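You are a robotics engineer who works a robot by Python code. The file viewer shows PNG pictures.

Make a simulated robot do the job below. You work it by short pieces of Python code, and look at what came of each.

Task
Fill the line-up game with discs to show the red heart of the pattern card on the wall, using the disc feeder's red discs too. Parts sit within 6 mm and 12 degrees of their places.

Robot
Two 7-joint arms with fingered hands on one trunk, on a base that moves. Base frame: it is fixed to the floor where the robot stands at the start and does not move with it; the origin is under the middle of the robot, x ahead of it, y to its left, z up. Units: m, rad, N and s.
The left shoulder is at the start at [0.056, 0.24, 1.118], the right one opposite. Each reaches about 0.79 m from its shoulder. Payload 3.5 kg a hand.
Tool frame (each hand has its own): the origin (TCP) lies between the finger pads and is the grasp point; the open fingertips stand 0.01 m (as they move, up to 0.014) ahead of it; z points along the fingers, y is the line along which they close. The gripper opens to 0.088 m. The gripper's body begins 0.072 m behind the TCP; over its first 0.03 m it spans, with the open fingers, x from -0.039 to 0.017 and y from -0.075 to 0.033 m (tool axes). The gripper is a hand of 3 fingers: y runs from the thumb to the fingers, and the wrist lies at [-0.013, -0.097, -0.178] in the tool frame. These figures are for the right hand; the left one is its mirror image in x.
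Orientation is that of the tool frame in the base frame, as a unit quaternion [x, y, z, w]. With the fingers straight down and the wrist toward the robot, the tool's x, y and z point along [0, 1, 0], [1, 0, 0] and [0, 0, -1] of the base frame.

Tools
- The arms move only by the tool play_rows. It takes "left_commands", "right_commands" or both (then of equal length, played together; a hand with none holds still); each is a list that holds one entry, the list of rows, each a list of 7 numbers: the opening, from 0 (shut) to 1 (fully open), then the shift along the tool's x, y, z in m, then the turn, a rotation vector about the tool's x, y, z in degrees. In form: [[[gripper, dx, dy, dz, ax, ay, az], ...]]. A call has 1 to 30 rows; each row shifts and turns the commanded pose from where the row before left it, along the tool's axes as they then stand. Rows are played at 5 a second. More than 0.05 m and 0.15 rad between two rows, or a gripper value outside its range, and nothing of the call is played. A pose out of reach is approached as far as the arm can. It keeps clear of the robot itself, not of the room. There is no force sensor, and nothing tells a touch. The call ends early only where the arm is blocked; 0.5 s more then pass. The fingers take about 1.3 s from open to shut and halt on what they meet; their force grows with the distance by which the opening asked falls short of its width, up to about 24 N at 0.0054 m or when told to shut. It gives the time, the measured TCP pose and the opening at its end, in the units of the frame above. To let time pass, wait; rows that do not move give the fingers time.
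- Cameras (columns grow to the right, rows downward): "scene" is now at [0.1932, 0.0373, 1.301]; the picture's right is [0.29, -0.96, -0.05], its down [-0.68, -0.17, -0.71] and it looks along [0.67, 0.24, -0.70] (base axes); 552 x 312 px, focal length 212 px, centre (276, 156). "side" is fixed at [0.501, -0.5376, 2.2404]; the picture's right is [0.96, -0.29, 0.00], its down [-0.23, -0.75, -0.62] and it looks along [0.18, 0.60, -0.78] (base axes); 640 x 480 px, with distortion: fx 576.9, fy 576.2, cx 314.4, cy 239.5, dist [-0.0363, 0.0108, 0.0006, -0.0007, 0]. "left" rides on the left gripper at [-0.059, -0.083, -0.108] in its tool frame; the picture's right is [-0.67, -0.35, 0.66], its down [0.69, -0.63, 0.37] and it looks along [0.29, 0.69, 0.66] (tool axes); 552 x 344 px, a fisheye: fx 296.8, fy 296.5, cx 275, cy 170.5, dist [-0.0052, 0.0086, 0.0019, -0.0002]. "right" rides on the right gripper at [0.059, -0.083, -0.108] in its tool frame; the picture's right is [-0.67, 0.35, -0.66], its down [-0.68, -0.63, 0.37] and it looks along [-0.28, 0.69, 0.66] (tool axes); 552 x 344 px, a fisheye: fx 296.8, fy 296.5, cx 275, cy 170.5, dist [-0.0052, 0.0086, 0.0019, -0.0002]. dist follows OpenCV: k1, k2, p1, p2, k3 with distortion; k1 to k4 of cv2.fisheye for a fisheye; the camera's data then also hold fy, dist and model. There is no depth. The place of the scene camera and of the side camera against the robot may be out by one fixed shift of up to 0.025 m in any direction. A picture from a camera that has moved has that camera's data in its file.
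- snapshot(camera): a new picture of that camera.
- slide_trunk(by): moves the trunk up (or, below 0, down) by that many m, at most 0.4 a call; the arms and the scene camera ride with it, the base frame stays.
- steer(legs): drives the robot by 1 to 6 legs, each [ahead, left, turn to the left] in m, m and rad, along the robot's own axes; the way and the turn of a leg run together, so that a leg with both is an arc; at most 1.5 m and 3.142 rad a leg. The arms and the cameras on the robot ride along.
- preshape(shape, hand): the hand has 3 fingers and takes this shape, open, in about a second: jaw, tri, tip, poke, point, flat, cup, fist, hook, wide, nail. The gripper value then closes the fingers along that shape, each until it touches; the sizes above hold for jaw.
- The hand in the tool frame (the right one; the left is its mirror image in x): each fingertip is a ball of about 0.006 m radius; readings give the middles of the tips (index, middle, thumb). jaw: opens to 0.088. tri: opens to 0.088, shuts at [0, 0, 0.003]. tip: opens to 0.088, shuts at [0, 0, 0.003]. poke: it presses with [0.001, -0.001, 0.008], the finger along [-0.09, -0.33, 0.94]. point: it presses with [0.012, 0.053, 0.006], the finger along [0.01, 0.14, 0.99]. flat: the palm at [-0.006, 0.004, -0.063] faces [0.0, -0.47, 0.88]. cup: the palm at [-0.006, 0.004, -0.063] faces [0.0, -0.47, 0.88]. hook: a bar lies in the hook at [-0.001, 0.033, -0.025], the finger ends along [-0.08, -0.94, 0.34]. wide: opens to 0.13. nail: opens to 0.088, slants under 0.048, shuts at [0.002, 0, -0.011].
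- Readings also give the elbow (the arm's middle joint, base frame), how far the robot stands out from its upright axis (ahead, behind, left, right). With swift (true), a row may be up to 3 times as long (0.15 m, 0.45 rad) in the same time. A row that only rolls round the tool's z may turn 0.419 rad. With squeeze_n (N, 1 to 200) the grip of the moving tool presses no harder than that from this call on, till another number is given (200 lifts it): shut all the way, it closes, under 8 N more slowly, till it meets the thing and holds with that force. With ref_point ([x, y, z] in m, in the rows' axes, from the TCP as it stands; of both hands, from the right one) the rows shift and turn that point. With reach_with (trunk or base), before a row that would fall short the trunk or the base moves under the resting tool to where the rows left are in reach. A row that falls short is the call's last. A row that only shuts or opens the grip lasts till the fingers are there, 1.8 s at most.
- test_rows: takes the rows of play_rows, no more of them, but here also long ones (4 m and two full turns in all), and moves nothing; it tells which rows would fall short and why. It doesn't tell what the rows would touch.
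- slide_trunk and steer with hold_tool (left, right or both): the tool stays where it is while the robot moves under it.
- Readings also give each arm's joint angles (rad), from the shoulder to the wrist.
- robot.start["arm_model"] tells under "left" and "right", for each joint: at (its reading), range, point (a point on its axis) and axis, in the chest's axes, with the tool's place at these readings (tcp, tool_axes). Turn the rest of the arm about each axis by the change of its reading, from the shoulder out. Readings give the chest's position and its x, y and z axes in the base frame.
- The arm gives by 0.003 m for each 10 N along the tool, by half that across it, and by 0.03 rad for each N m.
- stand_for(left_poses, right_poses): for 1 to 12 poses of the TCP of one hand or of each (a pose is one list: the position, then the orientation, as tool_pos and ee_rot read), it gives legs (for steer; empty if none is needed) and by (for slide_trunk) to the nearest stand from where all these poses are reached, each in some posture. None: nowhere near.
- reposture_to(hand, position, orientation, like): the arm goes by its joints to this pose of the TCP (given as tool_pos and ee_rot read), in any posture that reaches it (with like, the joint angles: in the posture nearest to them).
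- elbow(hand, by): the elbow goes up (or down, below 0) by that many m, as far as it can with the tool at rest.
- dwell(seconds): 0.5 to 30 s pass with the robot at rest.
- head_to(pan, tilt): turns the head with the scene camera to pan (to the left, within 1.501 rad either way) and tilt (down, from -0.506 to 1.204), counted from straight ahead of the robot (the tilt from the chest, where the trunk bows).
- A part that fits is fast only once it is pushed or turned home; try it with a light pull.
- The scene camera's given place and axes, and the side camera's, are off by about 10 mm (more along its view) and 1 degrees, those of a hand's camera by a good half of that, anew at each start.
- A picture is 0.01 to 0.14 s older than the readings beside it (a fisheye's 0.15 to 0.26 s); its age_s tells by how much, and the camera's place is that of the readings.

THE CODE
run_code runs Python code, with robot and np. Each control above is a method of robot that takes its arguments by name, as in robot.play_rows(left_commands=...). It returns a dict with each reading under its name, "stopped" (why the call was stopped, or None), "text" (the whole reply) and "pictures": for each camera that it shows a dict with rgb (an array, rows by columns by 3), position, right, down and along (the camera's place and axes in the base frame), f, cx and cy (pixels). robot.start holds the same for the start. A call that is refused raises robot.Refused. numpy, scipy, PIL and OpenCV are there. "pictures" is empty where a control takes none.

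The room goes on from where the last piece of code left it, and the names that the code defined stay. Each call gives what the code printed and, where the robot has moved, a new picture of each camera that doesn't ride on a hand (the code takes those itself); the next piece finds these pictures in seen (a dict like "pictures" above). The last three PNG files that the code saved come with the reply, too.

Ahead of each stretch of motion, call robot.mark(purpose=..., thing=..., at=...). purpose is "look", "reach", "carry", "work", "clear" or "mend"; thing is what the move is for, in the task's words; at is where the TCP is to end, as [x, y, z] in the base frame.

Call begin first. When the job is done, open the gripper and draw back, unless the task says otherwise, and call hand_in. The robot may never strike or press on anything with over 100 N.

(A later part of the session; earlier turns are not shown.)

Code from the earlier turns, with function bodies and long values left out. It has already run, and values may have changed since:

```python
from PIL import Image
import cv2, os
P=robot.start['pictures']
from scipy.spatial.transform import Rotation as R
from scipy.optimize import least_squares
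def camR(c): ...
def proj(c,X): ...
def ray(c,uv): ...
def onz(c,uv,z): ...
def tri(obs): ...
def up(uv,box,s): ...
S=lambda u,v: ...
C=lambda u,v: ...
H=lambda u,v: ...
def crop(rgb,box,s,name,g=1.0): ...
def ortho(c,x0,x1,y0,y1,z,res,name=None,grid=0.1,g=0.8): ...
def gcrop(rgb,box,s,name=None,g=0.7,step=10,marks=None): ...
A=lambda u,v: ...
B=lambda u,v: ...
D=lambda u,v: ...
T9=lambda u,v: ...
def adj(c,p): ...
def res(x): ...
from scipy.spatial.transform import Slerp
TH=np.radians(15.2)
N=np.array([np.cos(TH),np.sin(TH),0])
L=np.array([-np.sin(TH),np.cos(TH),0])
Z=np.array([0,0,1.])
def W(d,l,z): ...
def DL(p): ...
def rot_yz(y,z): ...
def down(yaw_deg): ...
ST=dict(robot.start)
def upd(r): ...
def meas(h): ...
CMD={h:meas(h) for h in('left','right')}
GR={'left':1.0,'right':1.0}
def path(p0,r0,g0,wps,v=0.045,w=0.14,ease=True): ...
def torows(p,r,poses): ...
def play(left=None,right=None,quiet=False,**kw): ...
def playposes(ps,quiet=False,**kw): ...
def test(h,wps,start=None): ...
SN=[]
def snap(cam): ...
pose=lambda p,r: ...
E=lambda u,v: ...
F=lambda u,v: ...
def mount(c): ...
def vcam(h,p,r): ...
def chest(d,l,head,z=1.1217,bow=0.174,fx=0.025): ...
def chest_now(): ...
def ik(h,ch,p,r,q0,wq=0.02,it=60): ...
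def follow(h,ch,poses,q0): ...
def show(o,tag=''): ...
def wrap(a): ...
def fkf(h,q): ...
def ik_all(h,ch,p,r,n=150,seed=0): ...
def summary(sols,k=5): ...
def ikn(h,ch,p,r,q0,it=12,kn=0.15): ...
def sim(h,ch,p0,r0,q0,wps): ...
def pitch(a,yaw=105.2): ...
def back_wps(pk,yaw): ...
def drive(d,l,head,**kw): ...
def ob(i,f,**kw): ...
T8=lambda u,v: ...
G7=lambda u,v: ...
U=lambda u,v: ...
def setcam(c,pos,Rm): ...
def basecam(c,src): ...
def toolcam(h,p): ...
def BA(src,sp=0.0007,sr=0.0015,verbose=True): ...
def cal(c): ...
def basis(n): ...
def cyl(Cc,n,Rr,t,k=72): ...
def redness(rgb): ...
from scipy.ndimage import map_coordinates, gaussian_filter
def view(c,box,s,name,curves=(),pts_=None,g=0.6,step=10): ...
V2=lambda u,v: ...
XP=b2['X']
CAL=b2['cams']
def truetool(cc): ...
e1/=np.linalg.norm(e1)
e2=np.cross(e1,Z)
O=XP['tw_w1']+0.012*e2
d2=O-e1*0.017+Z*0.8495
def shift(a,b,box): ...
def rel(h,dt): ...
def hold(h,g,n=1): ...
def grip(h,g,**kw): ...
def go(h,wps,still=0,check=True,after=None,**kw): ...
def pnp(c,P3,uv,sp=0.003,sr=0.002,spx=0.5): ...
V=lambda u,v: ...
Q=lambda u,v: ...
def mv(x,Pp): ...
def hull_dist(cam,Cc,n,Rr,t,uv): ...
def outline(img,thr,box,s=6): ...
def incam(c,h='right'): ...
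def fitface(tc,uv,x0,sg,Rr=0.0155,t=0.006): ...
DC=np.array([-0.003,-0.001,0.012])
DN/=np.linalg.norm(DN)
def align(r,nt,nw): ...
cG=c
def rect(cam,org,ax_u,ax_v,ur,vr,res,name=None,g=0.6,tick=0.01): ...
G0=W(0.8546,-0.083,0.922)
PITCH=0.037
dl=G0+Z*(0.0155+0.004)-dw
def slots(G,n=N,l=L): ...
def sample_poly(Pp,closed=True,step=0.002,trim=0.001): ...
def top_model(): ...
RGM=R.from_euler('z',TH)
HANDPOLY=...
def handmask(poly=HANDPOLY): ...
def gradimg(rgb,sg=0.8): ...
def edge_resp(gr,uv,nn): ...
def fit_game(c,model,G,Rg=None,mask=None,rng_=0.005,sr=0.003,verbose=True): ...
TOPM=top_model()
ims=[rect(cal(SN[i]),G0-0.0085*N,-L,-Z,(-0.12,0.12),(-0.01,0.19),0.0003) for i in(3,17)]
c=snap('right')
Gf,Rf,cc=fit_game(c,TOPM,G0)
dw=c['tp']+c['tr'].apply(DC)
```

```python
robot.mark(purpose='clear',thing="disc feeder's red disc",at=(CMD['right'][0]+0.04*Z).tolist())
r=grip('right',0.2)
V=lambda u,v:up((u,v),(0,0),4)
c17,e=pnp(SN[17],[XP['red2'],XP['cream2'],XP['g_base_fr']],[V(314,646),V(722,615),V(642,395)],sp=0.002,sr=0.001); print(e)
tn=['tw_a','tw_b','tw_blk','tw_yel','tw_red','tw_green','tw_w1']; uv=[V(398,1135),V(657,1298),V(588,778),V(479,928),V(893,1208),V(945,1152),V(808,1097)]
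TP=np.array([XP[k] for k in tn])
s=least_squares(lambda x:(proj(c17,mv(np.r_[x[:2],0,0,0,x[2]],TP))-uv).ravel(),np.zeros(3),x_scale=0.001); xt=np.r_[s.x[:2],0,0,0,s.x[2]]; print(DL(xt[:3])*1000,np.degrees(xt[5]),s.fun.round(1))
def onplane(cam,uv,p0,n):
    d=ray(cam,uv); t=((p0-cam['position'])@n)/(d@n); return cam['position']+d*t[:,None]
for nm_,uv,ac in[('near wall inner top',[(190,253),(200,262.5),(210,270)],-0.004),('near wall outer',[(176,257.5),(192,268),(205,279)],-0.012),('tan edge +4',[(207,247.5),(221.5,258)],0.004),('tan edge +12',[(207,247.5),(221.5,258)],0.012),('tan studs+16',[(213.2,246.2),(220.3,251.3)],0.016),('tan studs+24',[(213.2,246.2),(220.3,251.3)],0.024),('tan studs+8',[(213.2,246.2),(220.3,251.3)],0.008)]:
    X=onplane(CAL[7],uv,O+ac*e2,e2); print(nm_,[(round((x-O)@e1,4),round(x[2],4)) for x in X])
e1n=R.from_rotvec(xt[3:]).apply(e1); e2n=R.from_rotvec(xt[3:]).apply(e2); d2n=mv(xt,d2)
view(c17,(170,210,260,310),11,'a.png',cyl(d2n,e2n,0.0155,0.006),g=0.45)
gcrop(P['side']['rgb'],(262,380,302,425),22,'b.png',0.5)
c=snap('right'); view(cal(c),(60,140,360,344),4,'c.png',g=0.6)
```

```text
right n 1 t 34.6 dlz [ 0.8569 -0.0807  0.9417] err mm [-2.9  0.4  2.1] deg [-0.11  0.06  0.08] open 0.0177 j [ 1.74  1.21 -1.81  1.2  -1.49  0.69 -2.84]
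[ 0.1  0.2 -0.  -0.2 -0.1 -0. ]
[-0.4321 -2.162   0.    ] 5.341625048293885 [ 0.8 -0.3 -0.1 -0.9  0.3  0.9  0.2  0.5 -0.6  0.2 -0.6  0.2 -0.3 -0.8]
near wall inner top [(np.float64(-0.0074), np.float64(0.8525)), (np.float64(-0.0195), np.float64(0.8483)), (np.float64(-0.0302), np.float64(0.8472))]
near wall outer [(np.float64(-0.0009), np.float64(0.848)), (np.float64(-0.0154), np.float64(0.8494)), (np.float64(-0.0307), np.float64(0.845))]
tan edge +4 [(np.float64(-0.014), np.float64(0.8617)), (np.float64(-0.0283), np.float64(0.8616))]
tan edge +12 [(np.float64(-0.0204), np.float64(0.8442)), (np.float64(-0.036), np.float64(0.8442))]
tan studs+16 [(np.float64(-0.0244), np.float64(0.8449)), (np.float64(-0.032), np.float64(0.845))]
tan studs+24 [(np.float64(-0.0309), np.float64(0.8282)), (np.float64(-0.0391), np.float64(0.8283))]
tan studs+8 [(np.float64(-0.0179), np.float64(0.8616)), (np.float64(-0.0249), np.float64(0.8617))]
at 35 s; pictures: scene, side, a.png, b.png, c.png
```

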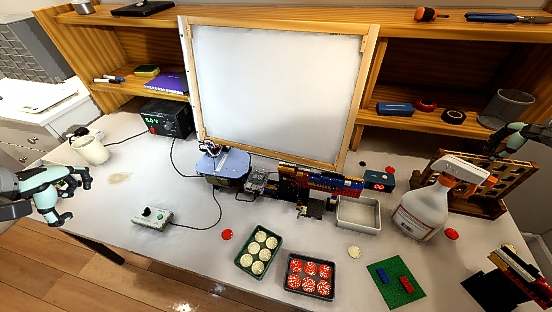

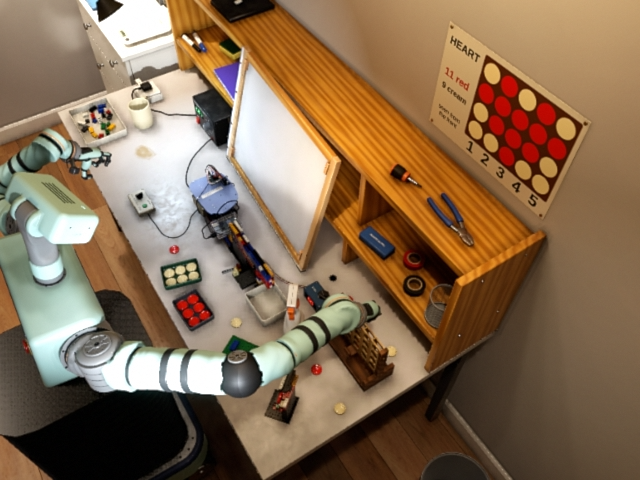

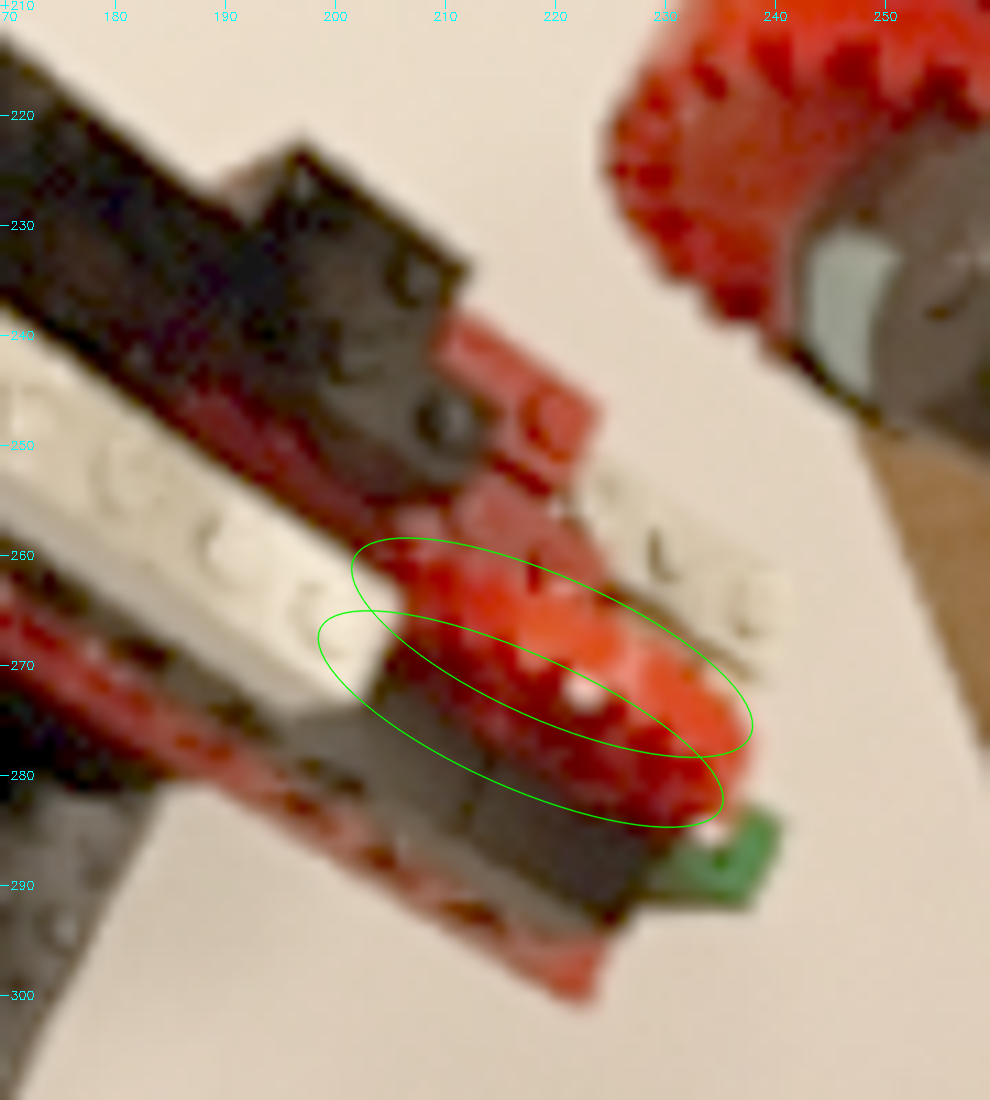

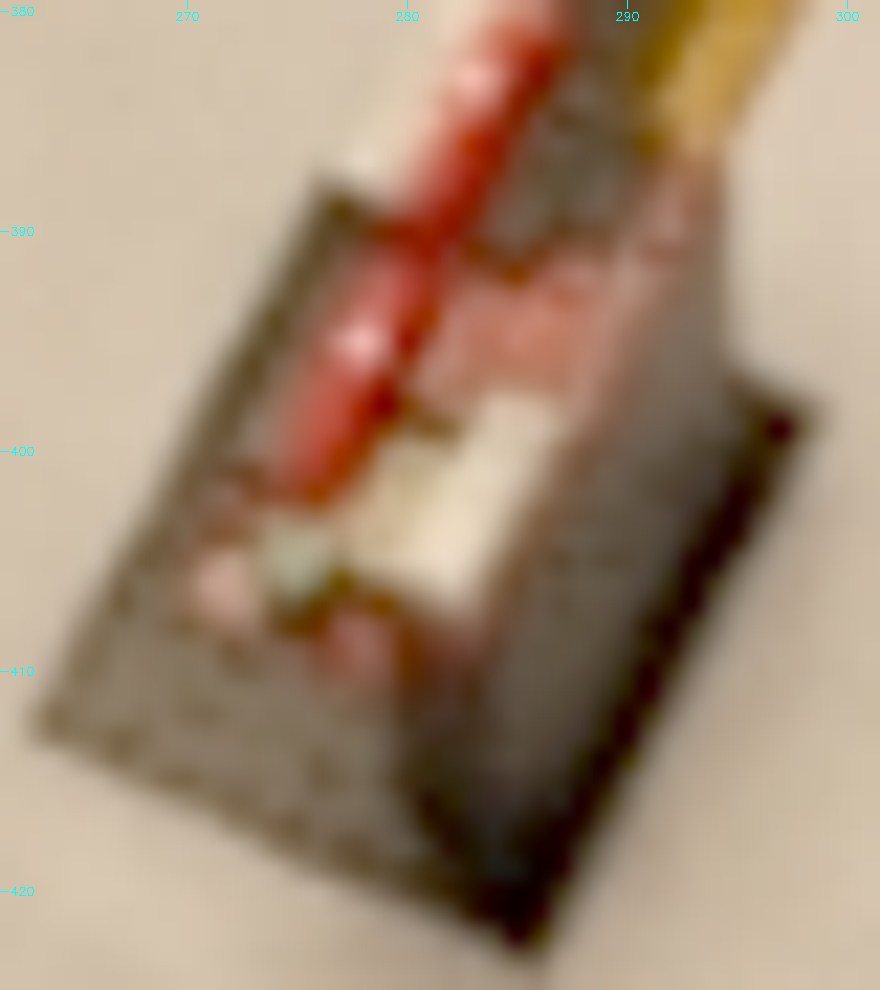

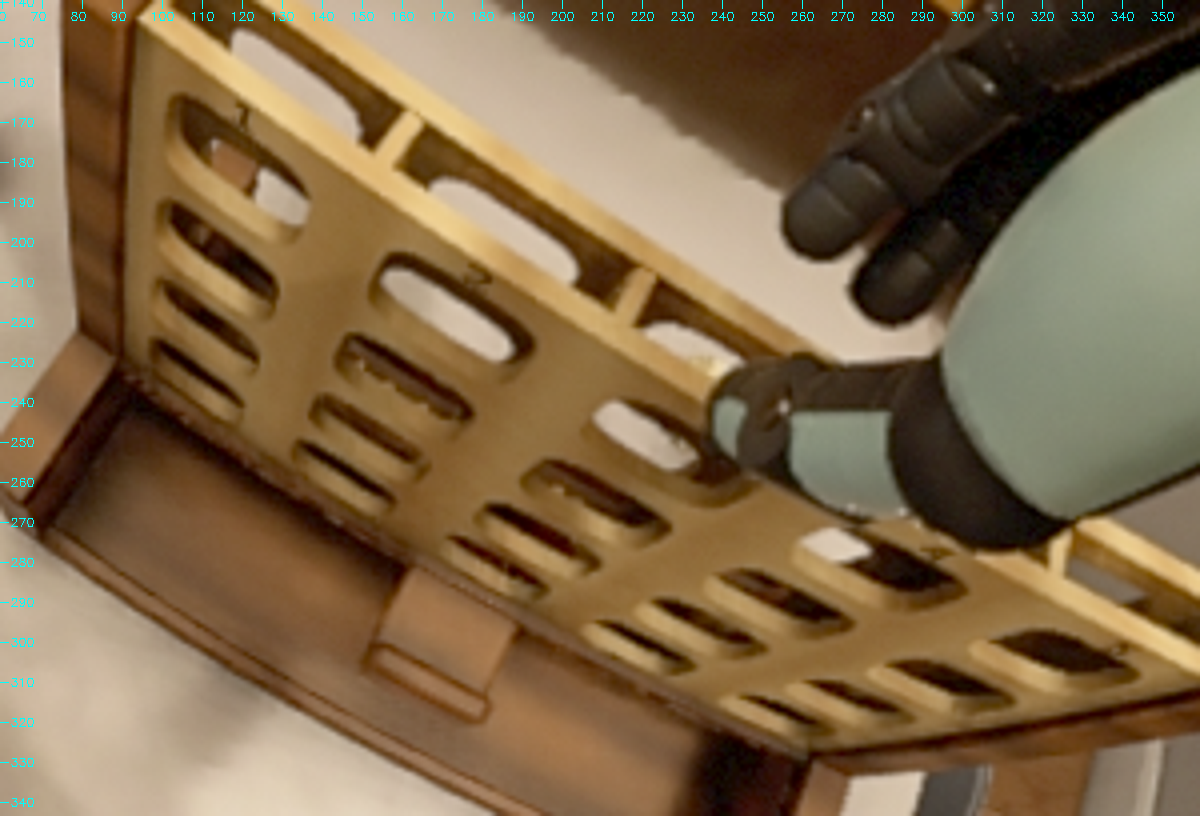

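```python
On=mv(xt,O+0.85*Z)-0.85*Z
for nm_,uv,ac in[('red corner',[(223.6,246.8)],0.020),('red stud',[(219.5,247.5)],0.016),('black corner',[(212.3,233.8)],0.020)]:
    X=onplane(c17,uv,On+ac*e2n,e2n); print(nm_,[(round((x-On)@e1n,4),round(x[2],4)) for x in X])
d2n=On-0.018*e1n+0.8485*Z
RT2=down(np.degrees(np.arctan2(e2n[1],e2n[0])))
g2=d2n-0.003*e1n+Z*0.0135
BIAS=-0.003*N   # true minus commanded, as seen so far
robot.mark(purpose='reach',thing="disc feeder's second red disc",at=g2.tolist())
p0,r0=CMD['right']; mid=Slerp([0,1],R.concatenate([r0,RT2]))(0.5)
r=go('right',[(p0+0.035*Z-0.005*N,r0,0.2,0.03),(W(0.72,-0.11,0.99),mid,0.2),(g2-BIAS+0.08*Z,RT2,0.2)])
r=upd(robot.preshape(shape='tip',hand='right')); GR['right']=1.0; print(ST['right_fingertips'],ST['right_opening'],DL(meas('right')[0]-CMD['right'][0]))
r=go('right',[(g2-BIAS+0.06*Z,RT2,0.2,0.01),(g2-BIAS+0.032*Z,RT2,0.2,0.012)],still=3)
c=snap('right'); print(ST['right_fingertips']); cc=cal(c)
view(cc,(0,0,330,344),4,'a.png',list(cyl(d2n,e2n,0.0155,0.006)),pts_=np.vstack([mv(xt,TP),c['tp']+c['tr'].apply(c['tips'])]),step=20,g=0.6)
```

```text
red corner [(np.float64(-0.0113), np.float64(0.8522))]
red stud [(np.float64(-0.007), np.float64(0.8552))]
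black corner [(np.float64(0.005), np.float64(0.8596))]
right n 8 t 37.4 dlz [ 0.5801 -0.1249  0.9408] err mm [-3.  -0.9 -1.2] deg [ 0.15 -0.05  0.08] open 0.0179 j [ 2.09  1.82 -2.14  2.39 -2.66  1.64 -1.67]
[[0.0008, 0.0483, 0.002], [-0.0064, -0.0037, -0.0377], [0.0, -0.0489, 0.0016]] 0.0808 [-0.0029 -0.0009 -0.0012]
right n 8 t 40.4 dlz [ 0.5795 -0.1248  0.8925] err mm [-3.5 -0.9 -1.5] deg [ 0.15 -0.05  0.08] open 0.0188 j [ 1.95  1.73 -2.18  2.37 -2.76  1.53 -1.48]
[[0.0011, 0.0144, 0.0027], [-0.0068, -0.0032, -0.0402], [0.0003, -0.0162, 0.0017]]
at 40 s; pictures: scene, side, a.png
```

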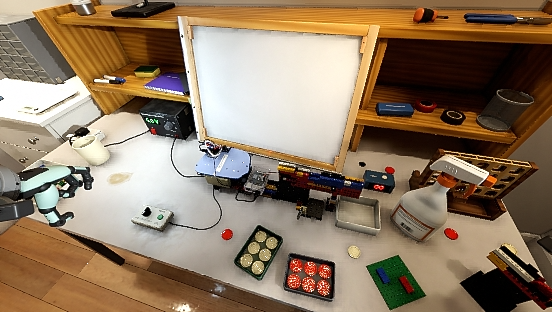

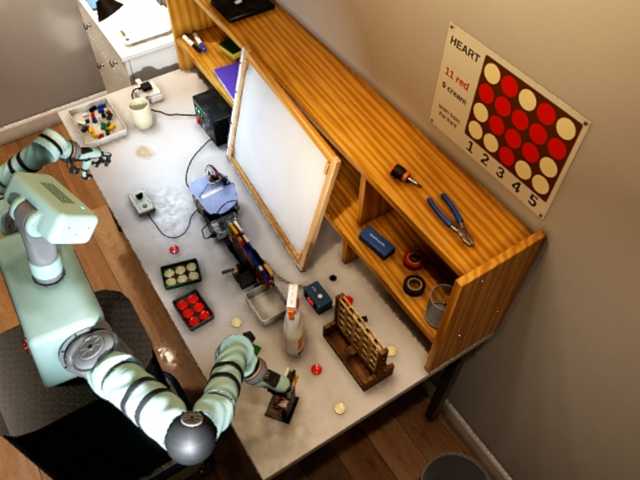

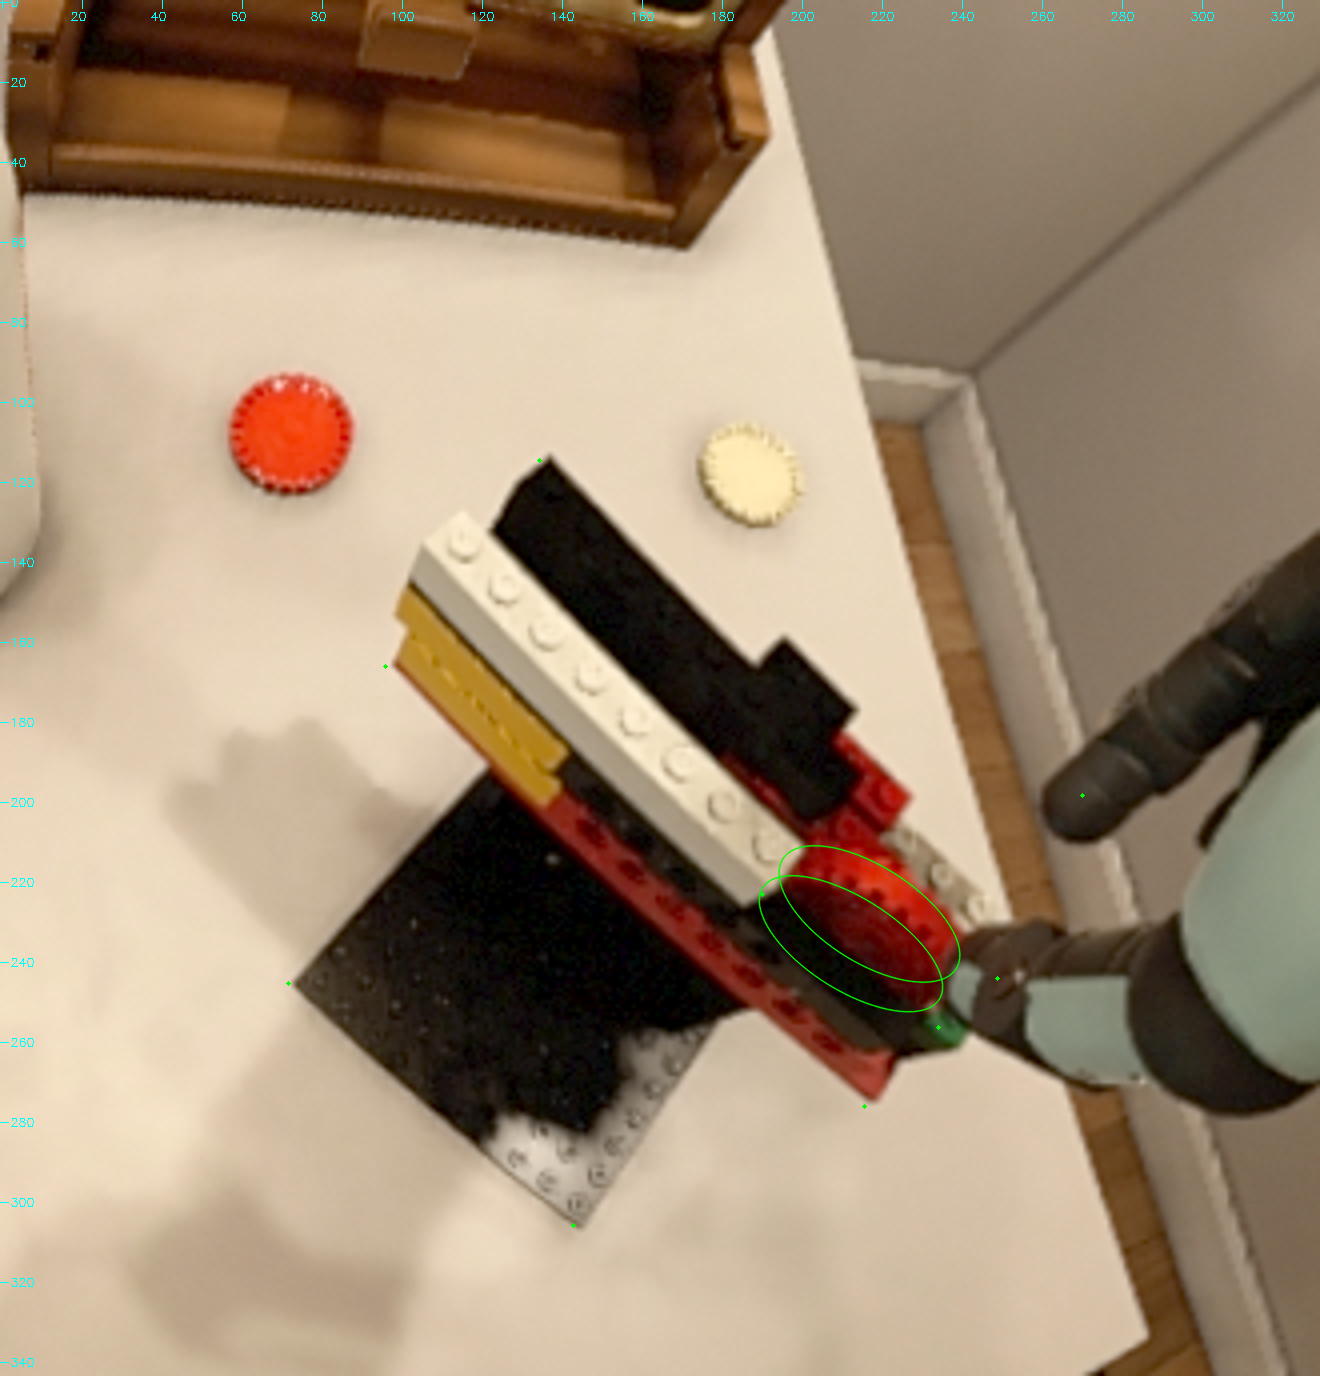

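```python
cc,e=pnp(c,np.vstack([mv(xt,TP[:5]),XP['red2'],XP['cream2'],XP['g_base_fr']]),[V(293,984),V(581,1229),V(549,455),V(393,664),V(876,1102),V(291,433),V(751,474),V(688,249)],sr=0.001); print(e)
p,r_=truetool(cc); print('true-read',DL(p-c['tp'])*1000,'true-cmd',DL(p-CMD['right'][0])*1000)
dt=r_.inv().apply(d2n-p); print('disc in tool',dt)
view(cc,(180,190,260,280),12,'b.png',cyl(d2n,e2n,0.0155,0.006),g=0.45)
want=np.array([0.0035,-0.0009,0.0125])
pg=rel('right',dt-want); r0=CMD['right'][1]
r=go('right',[(pg+0.012*Z,r0,0.18,0.012),(pg,r0,0.15,0.006)],still=1,after=0.0,squeeze_n=3)
c=snap('right'); print(ST['right_fingertips']); view(cal(c),(150,130,340,320),6,'a.png',g=0.5)
```

```text
[ 0.4 -0.1 -0.1 -0.8  0.3  0.8  0.2  0.2 -0.4  0.9 -0.4 -0.6 -0.1 -1.   0.  -0.7]
true-read [ 0.1223  1.2267 -1.0002] true-cmd [-3.3823  0.366  -2.5002]
disc in tool [0.0031 0.0006 0.043 ]
right n 6 t 42.4 dlz [ 0.5804 -0.1261  0.8633] err mm [-3.2 -0.7 -0.2] deg [0.1  0.05 0.08] open 0.0022 j [ 1.85  1.66 -2.19  2.33 -2.82  1.47 -1.37]
[[0.0017, 0.0055, 0.0041], [-0.0073, -0.0029, -0.0417], [0.0, -0.0093, 0.003]]
at 42 s; pictures: scene, side, b.png, a.png
```

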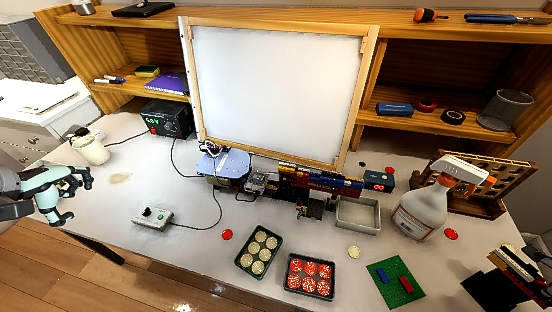

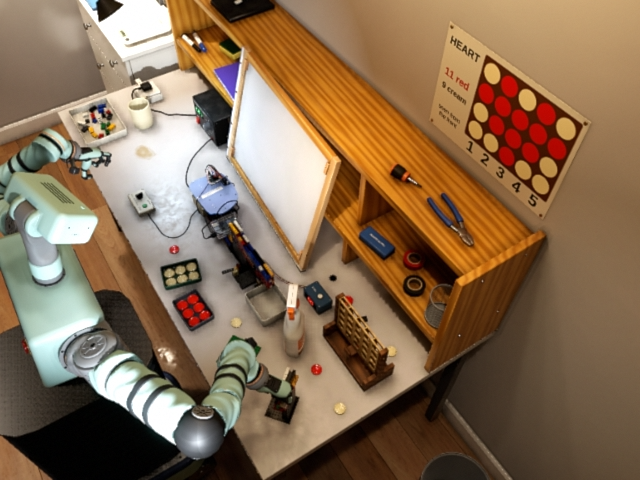

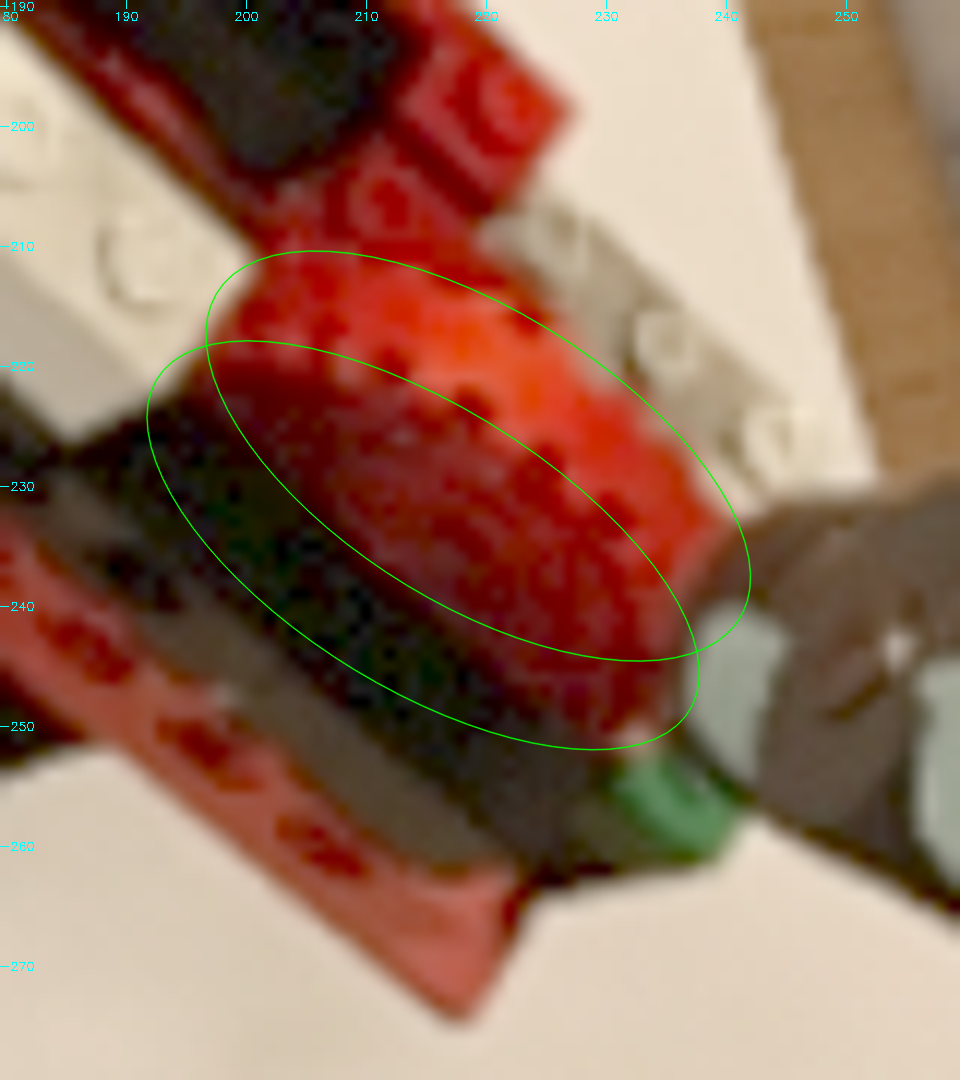

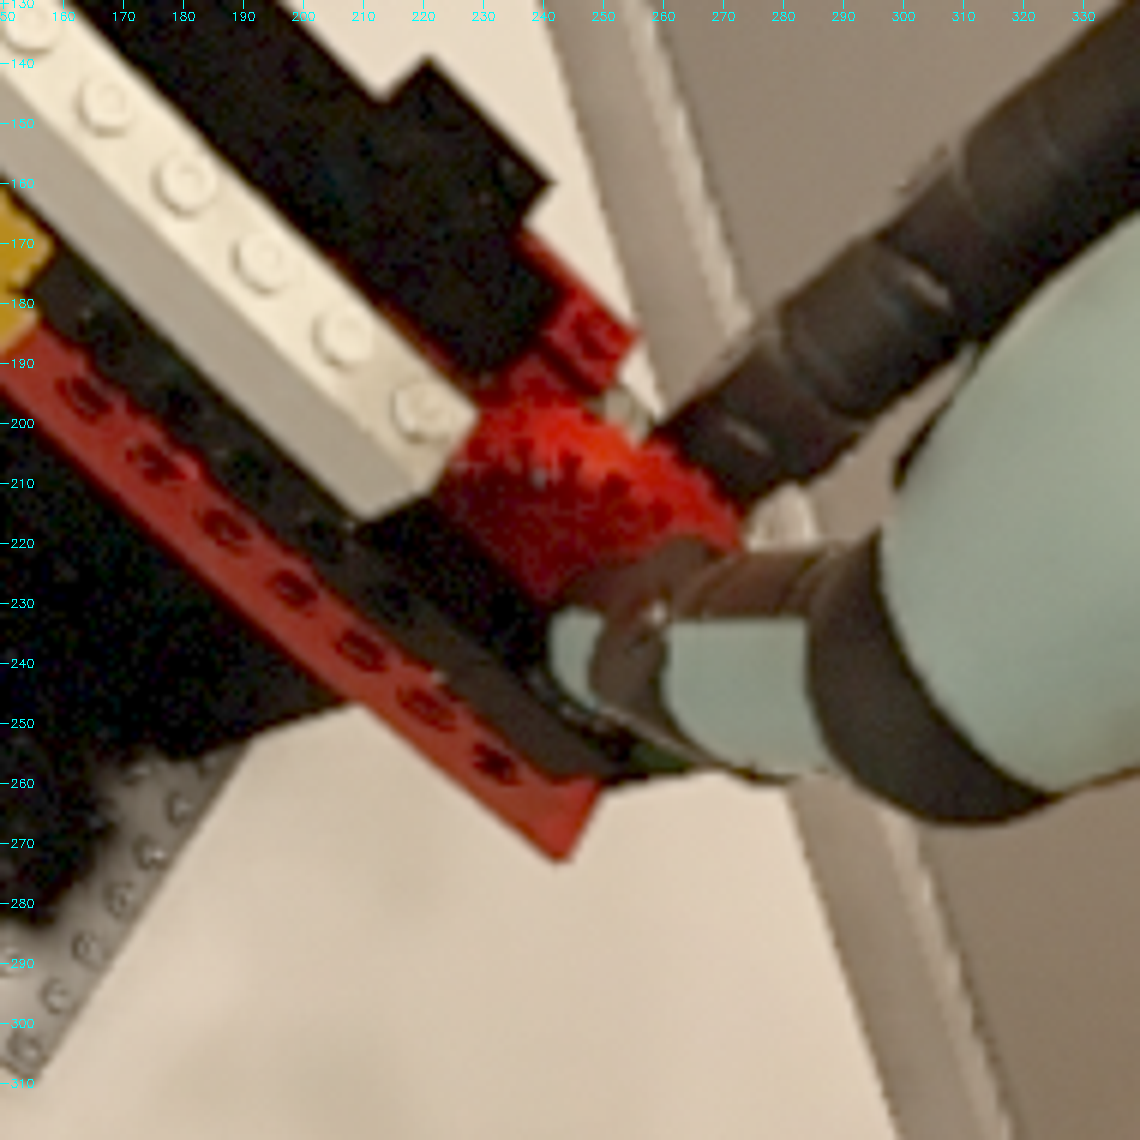

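```python
cprev=c; p0,r0=CMD['right']
robot.mark(purpose='carry',thing="disc feeder's second red disc",at=W(0.857,-0.081,0.94).tolist())
r=go('right',[(p0+0.008*Z,r0,0.0,0.003)],still=0)
c=snap('right')
sh=shift(cprev,c,(150,120,215,200)); print('tower top shift',sh,ST['right_fingertips'])
if np.linalg.norm(sh)>6:
    r=go('right',[(p0+0.022*Z,r0,0.0,0.005),(p0+0.085*Z,r0,0.0,0.025)],still=1); c=snap('right')
view(cal(c),(0,0,330,344),4,'a.png',pts_=mv(xt,TP),step=20,g=0.6); view(cal(c),(200,170,320,290),9,'b.png',g=0.5); print(c['id'],c['tips'])
```

```text
right n 3 t 43.3 dlz [ 0.5789 -0.1259  0.8704] err mm [-4.7 -0.5 -1.1] deg [0.1  0.05 0.08] open 0.0019 j [ 1.87  1.68 -2.18  2.34 -2.8   1.49 -1.4 ]
tower top shift [-5.0102  2.4822] [[0.0005, 0.0067, 0.0047], [-0.0062, -0.0029, -0.044], [-0.0002, -0.0086, 0.0019]]
24 [[ 0.0005  0.0067  0.0047]
 [-0.0062 -0.0029 -0.044 ]
 [-0.0002 -0.0086  0.0019]]
at 43 s; pictures: scene, side, a.png, b.png
```

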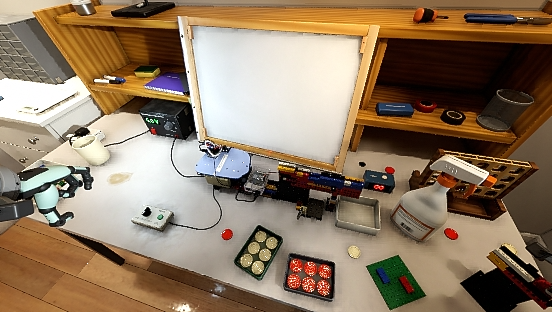

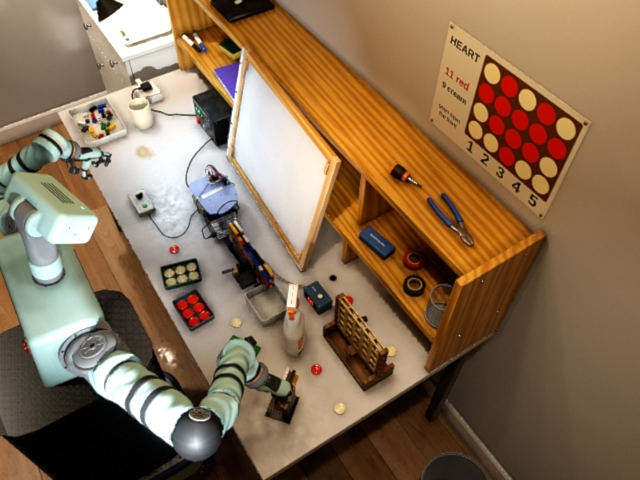

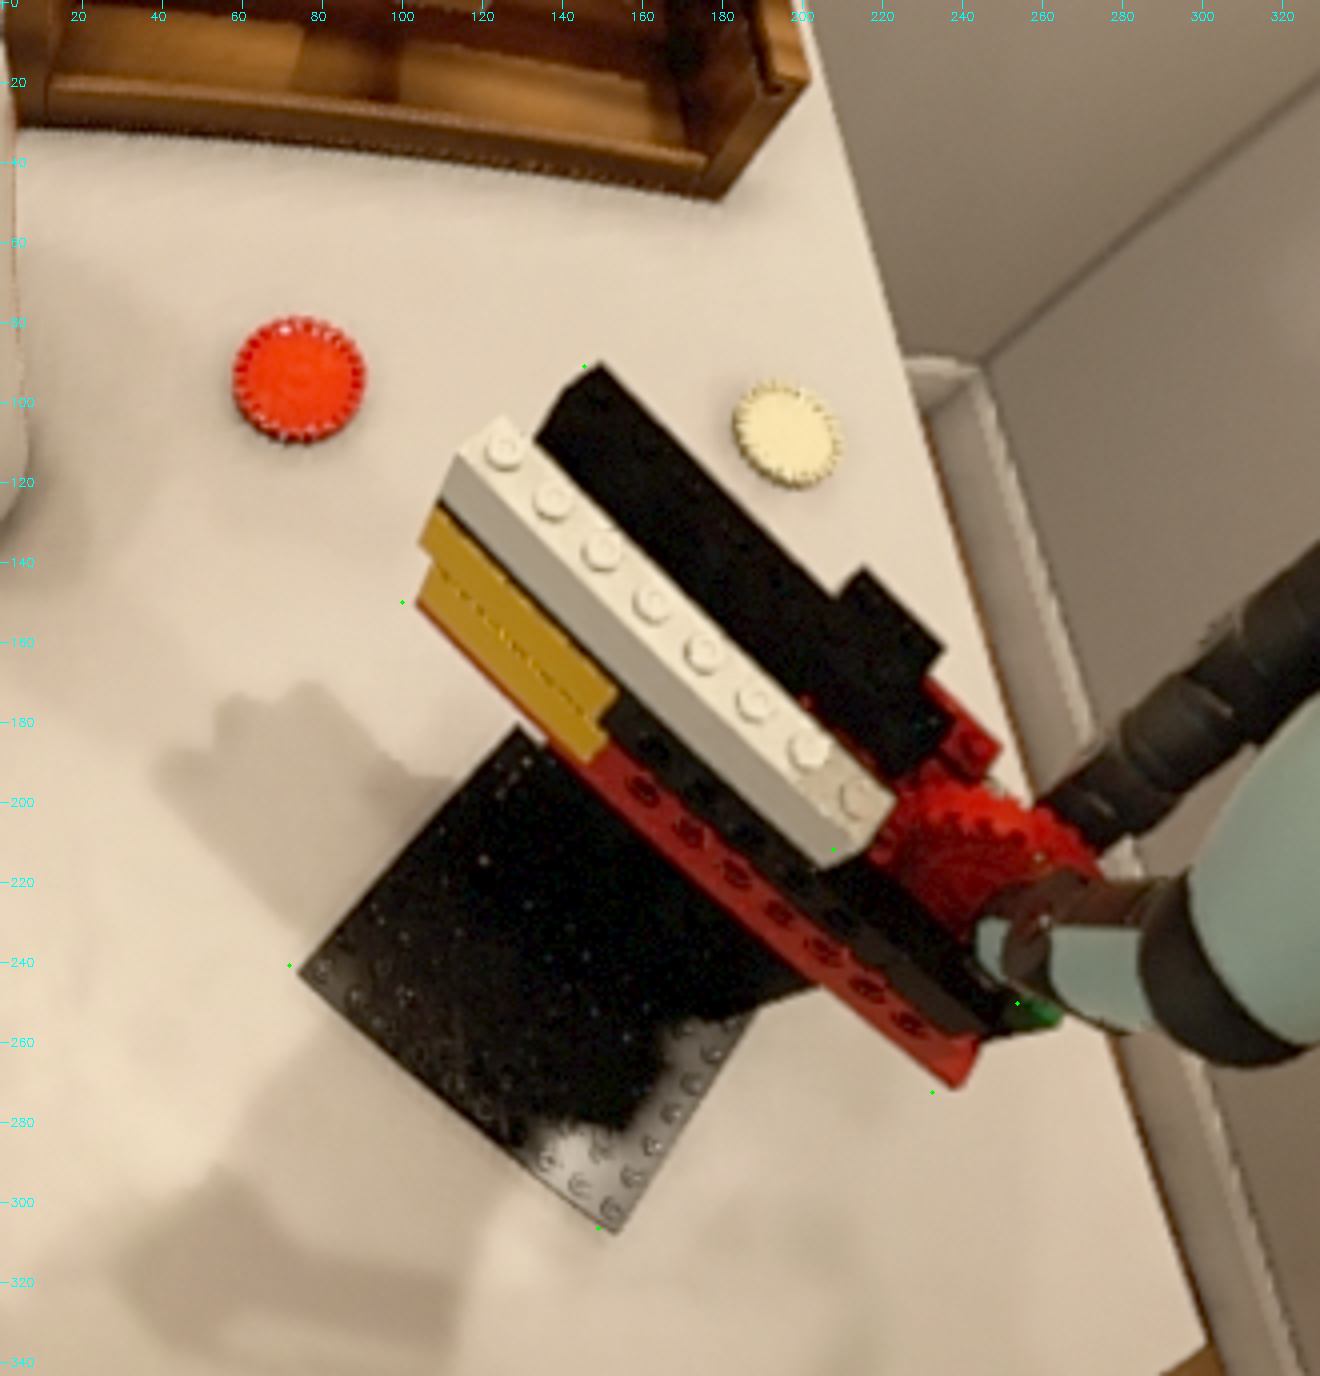

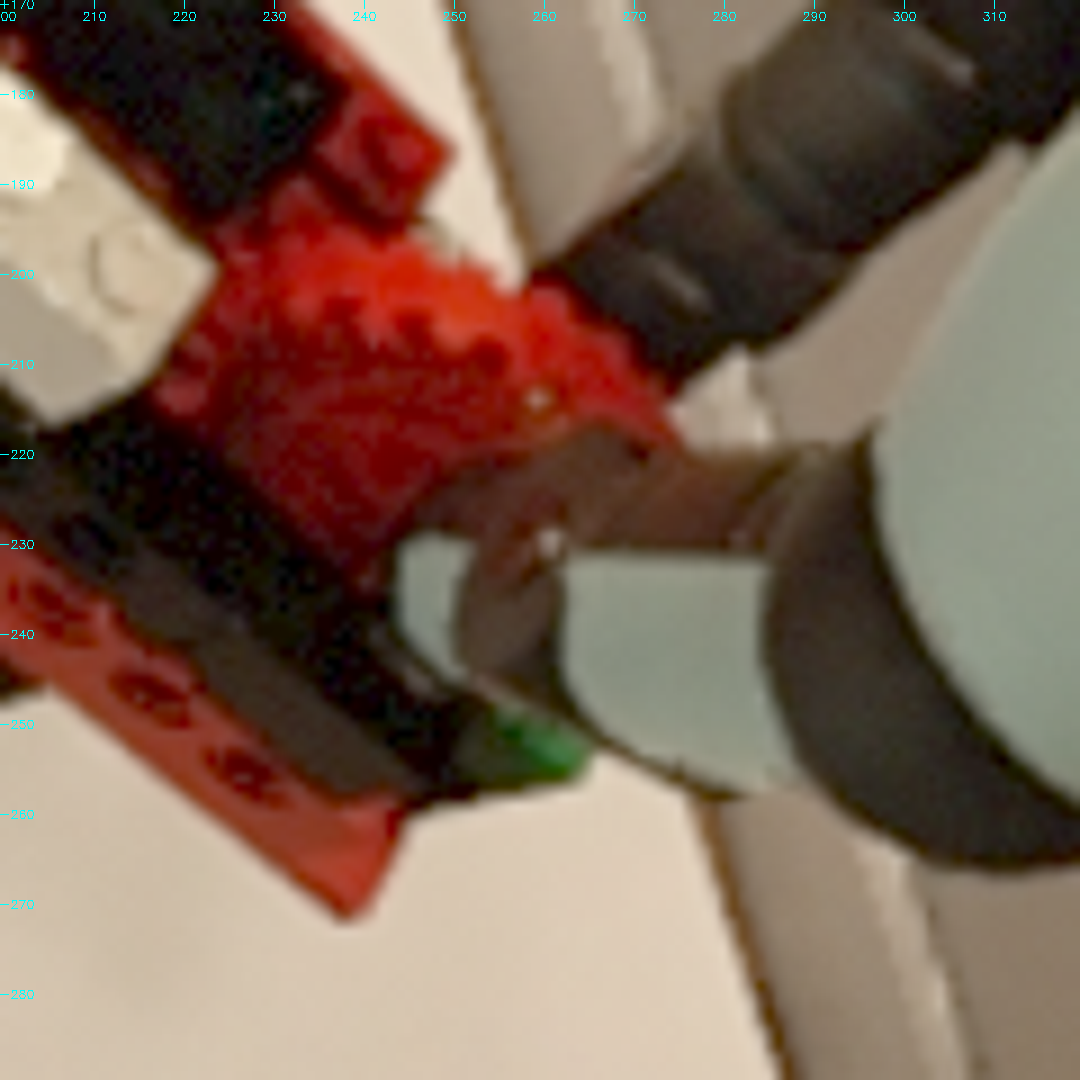

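```python
upd(robot.dwell(seconds=0.5)); c=snap('right')
def expect(X,dz): 
    cc=cal(cprev); return (proj(cc,X-dz*Z)-proj(cc,X))[0]
for nm_,bx,X in[('cream',(178,88,218,128),XP['cream2']),('red',(50,70,100,118),XP['red2']),('base',(65,228,95,258),mv(xt,TP)[0]),('base2',(135,285,170,315),mv(xt,TP)[1]),('top',(150,120,215,200),On+0.02*e1n-0.008*e2n+0.861*Z),('gate',(205,240,240,280),mv(xt,TP)[4])]:
    sh=shift(cprev,c,bx); ex=expect(X,0.008); print(nm_,sh,ex,'ratio',(sh@ex)/(ex@ex))
print(c['tips'])
```

```text
cream [-3.7769  2.9384] [-3.467   3.8712] ratio 0.9060864632387851
red [-1.5604  3.6475] [-1.1771  5.1287] ratio 0.7419392823545113
base [-0.2902  0.6333] [-0.5686  1.6522] ratio 0.3967570435764564
base2 [-2.4565 -1.5654] [-3.0075 -0.3444] ratio 0.8650769856707146
top [-7.3294  4.5274] [-7.302  6.104] ratio 0.895962434648687
gate [-4.3464  0.9822] [-7.5481  1.2719] ratio 0.5812437529139228
[[ 0.0005  0.0067  0.0047]
 [-0.0062 -0.0029 -0.044 ]
 [-0.0002 -0.0086  0.0019]]
at 44 s; pictures: scene, side
```

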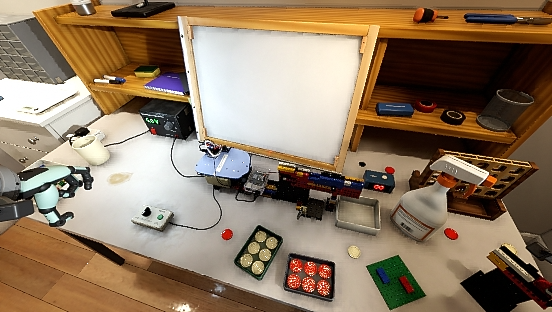

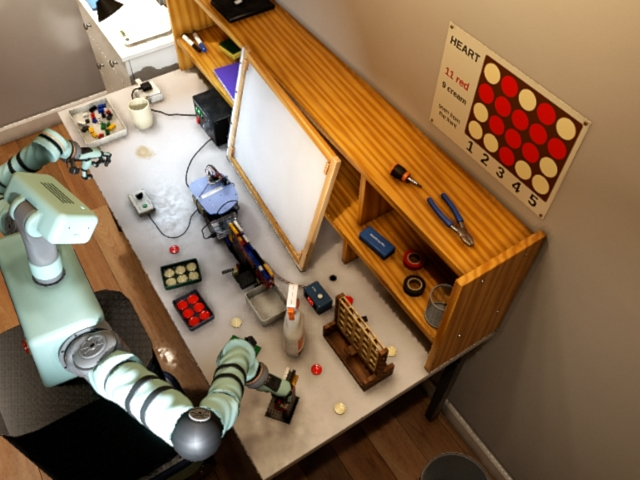

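```python
r=go('right',[(p0+0.022*Z,r0,0.0,0.005),(p0+0.085*Z,r0,0.0,0.025)],still=1); c=snap('right')
view(cal(c),(0,0,330,344),4,'a.png',pts_=mv(xt,TP),step=20,g=0.6); view(cal(c),(200,170,320,290),9,'b.png',g=0.5); print(c['id'],c['tips'])
```

```text
right n 7 t 45.7 dlz [ 0.5793 -0.1285  0.9483] err mm [-4.4 -3.1 -0.2] deg [ 0.1   0.05 -0.08] open 0.0008 j [ 2.05  1.84 -2.07  2.39 -2.65  1.66 -1.72]
26 [[ 0.0005  0.0067  0.0047]
 [-0.0069 -0.0031 -0.0452]
 [ 0.0003 -0.0091  0.0039]]
at 46 s; pictures: scene, side, a.png, b.png
```

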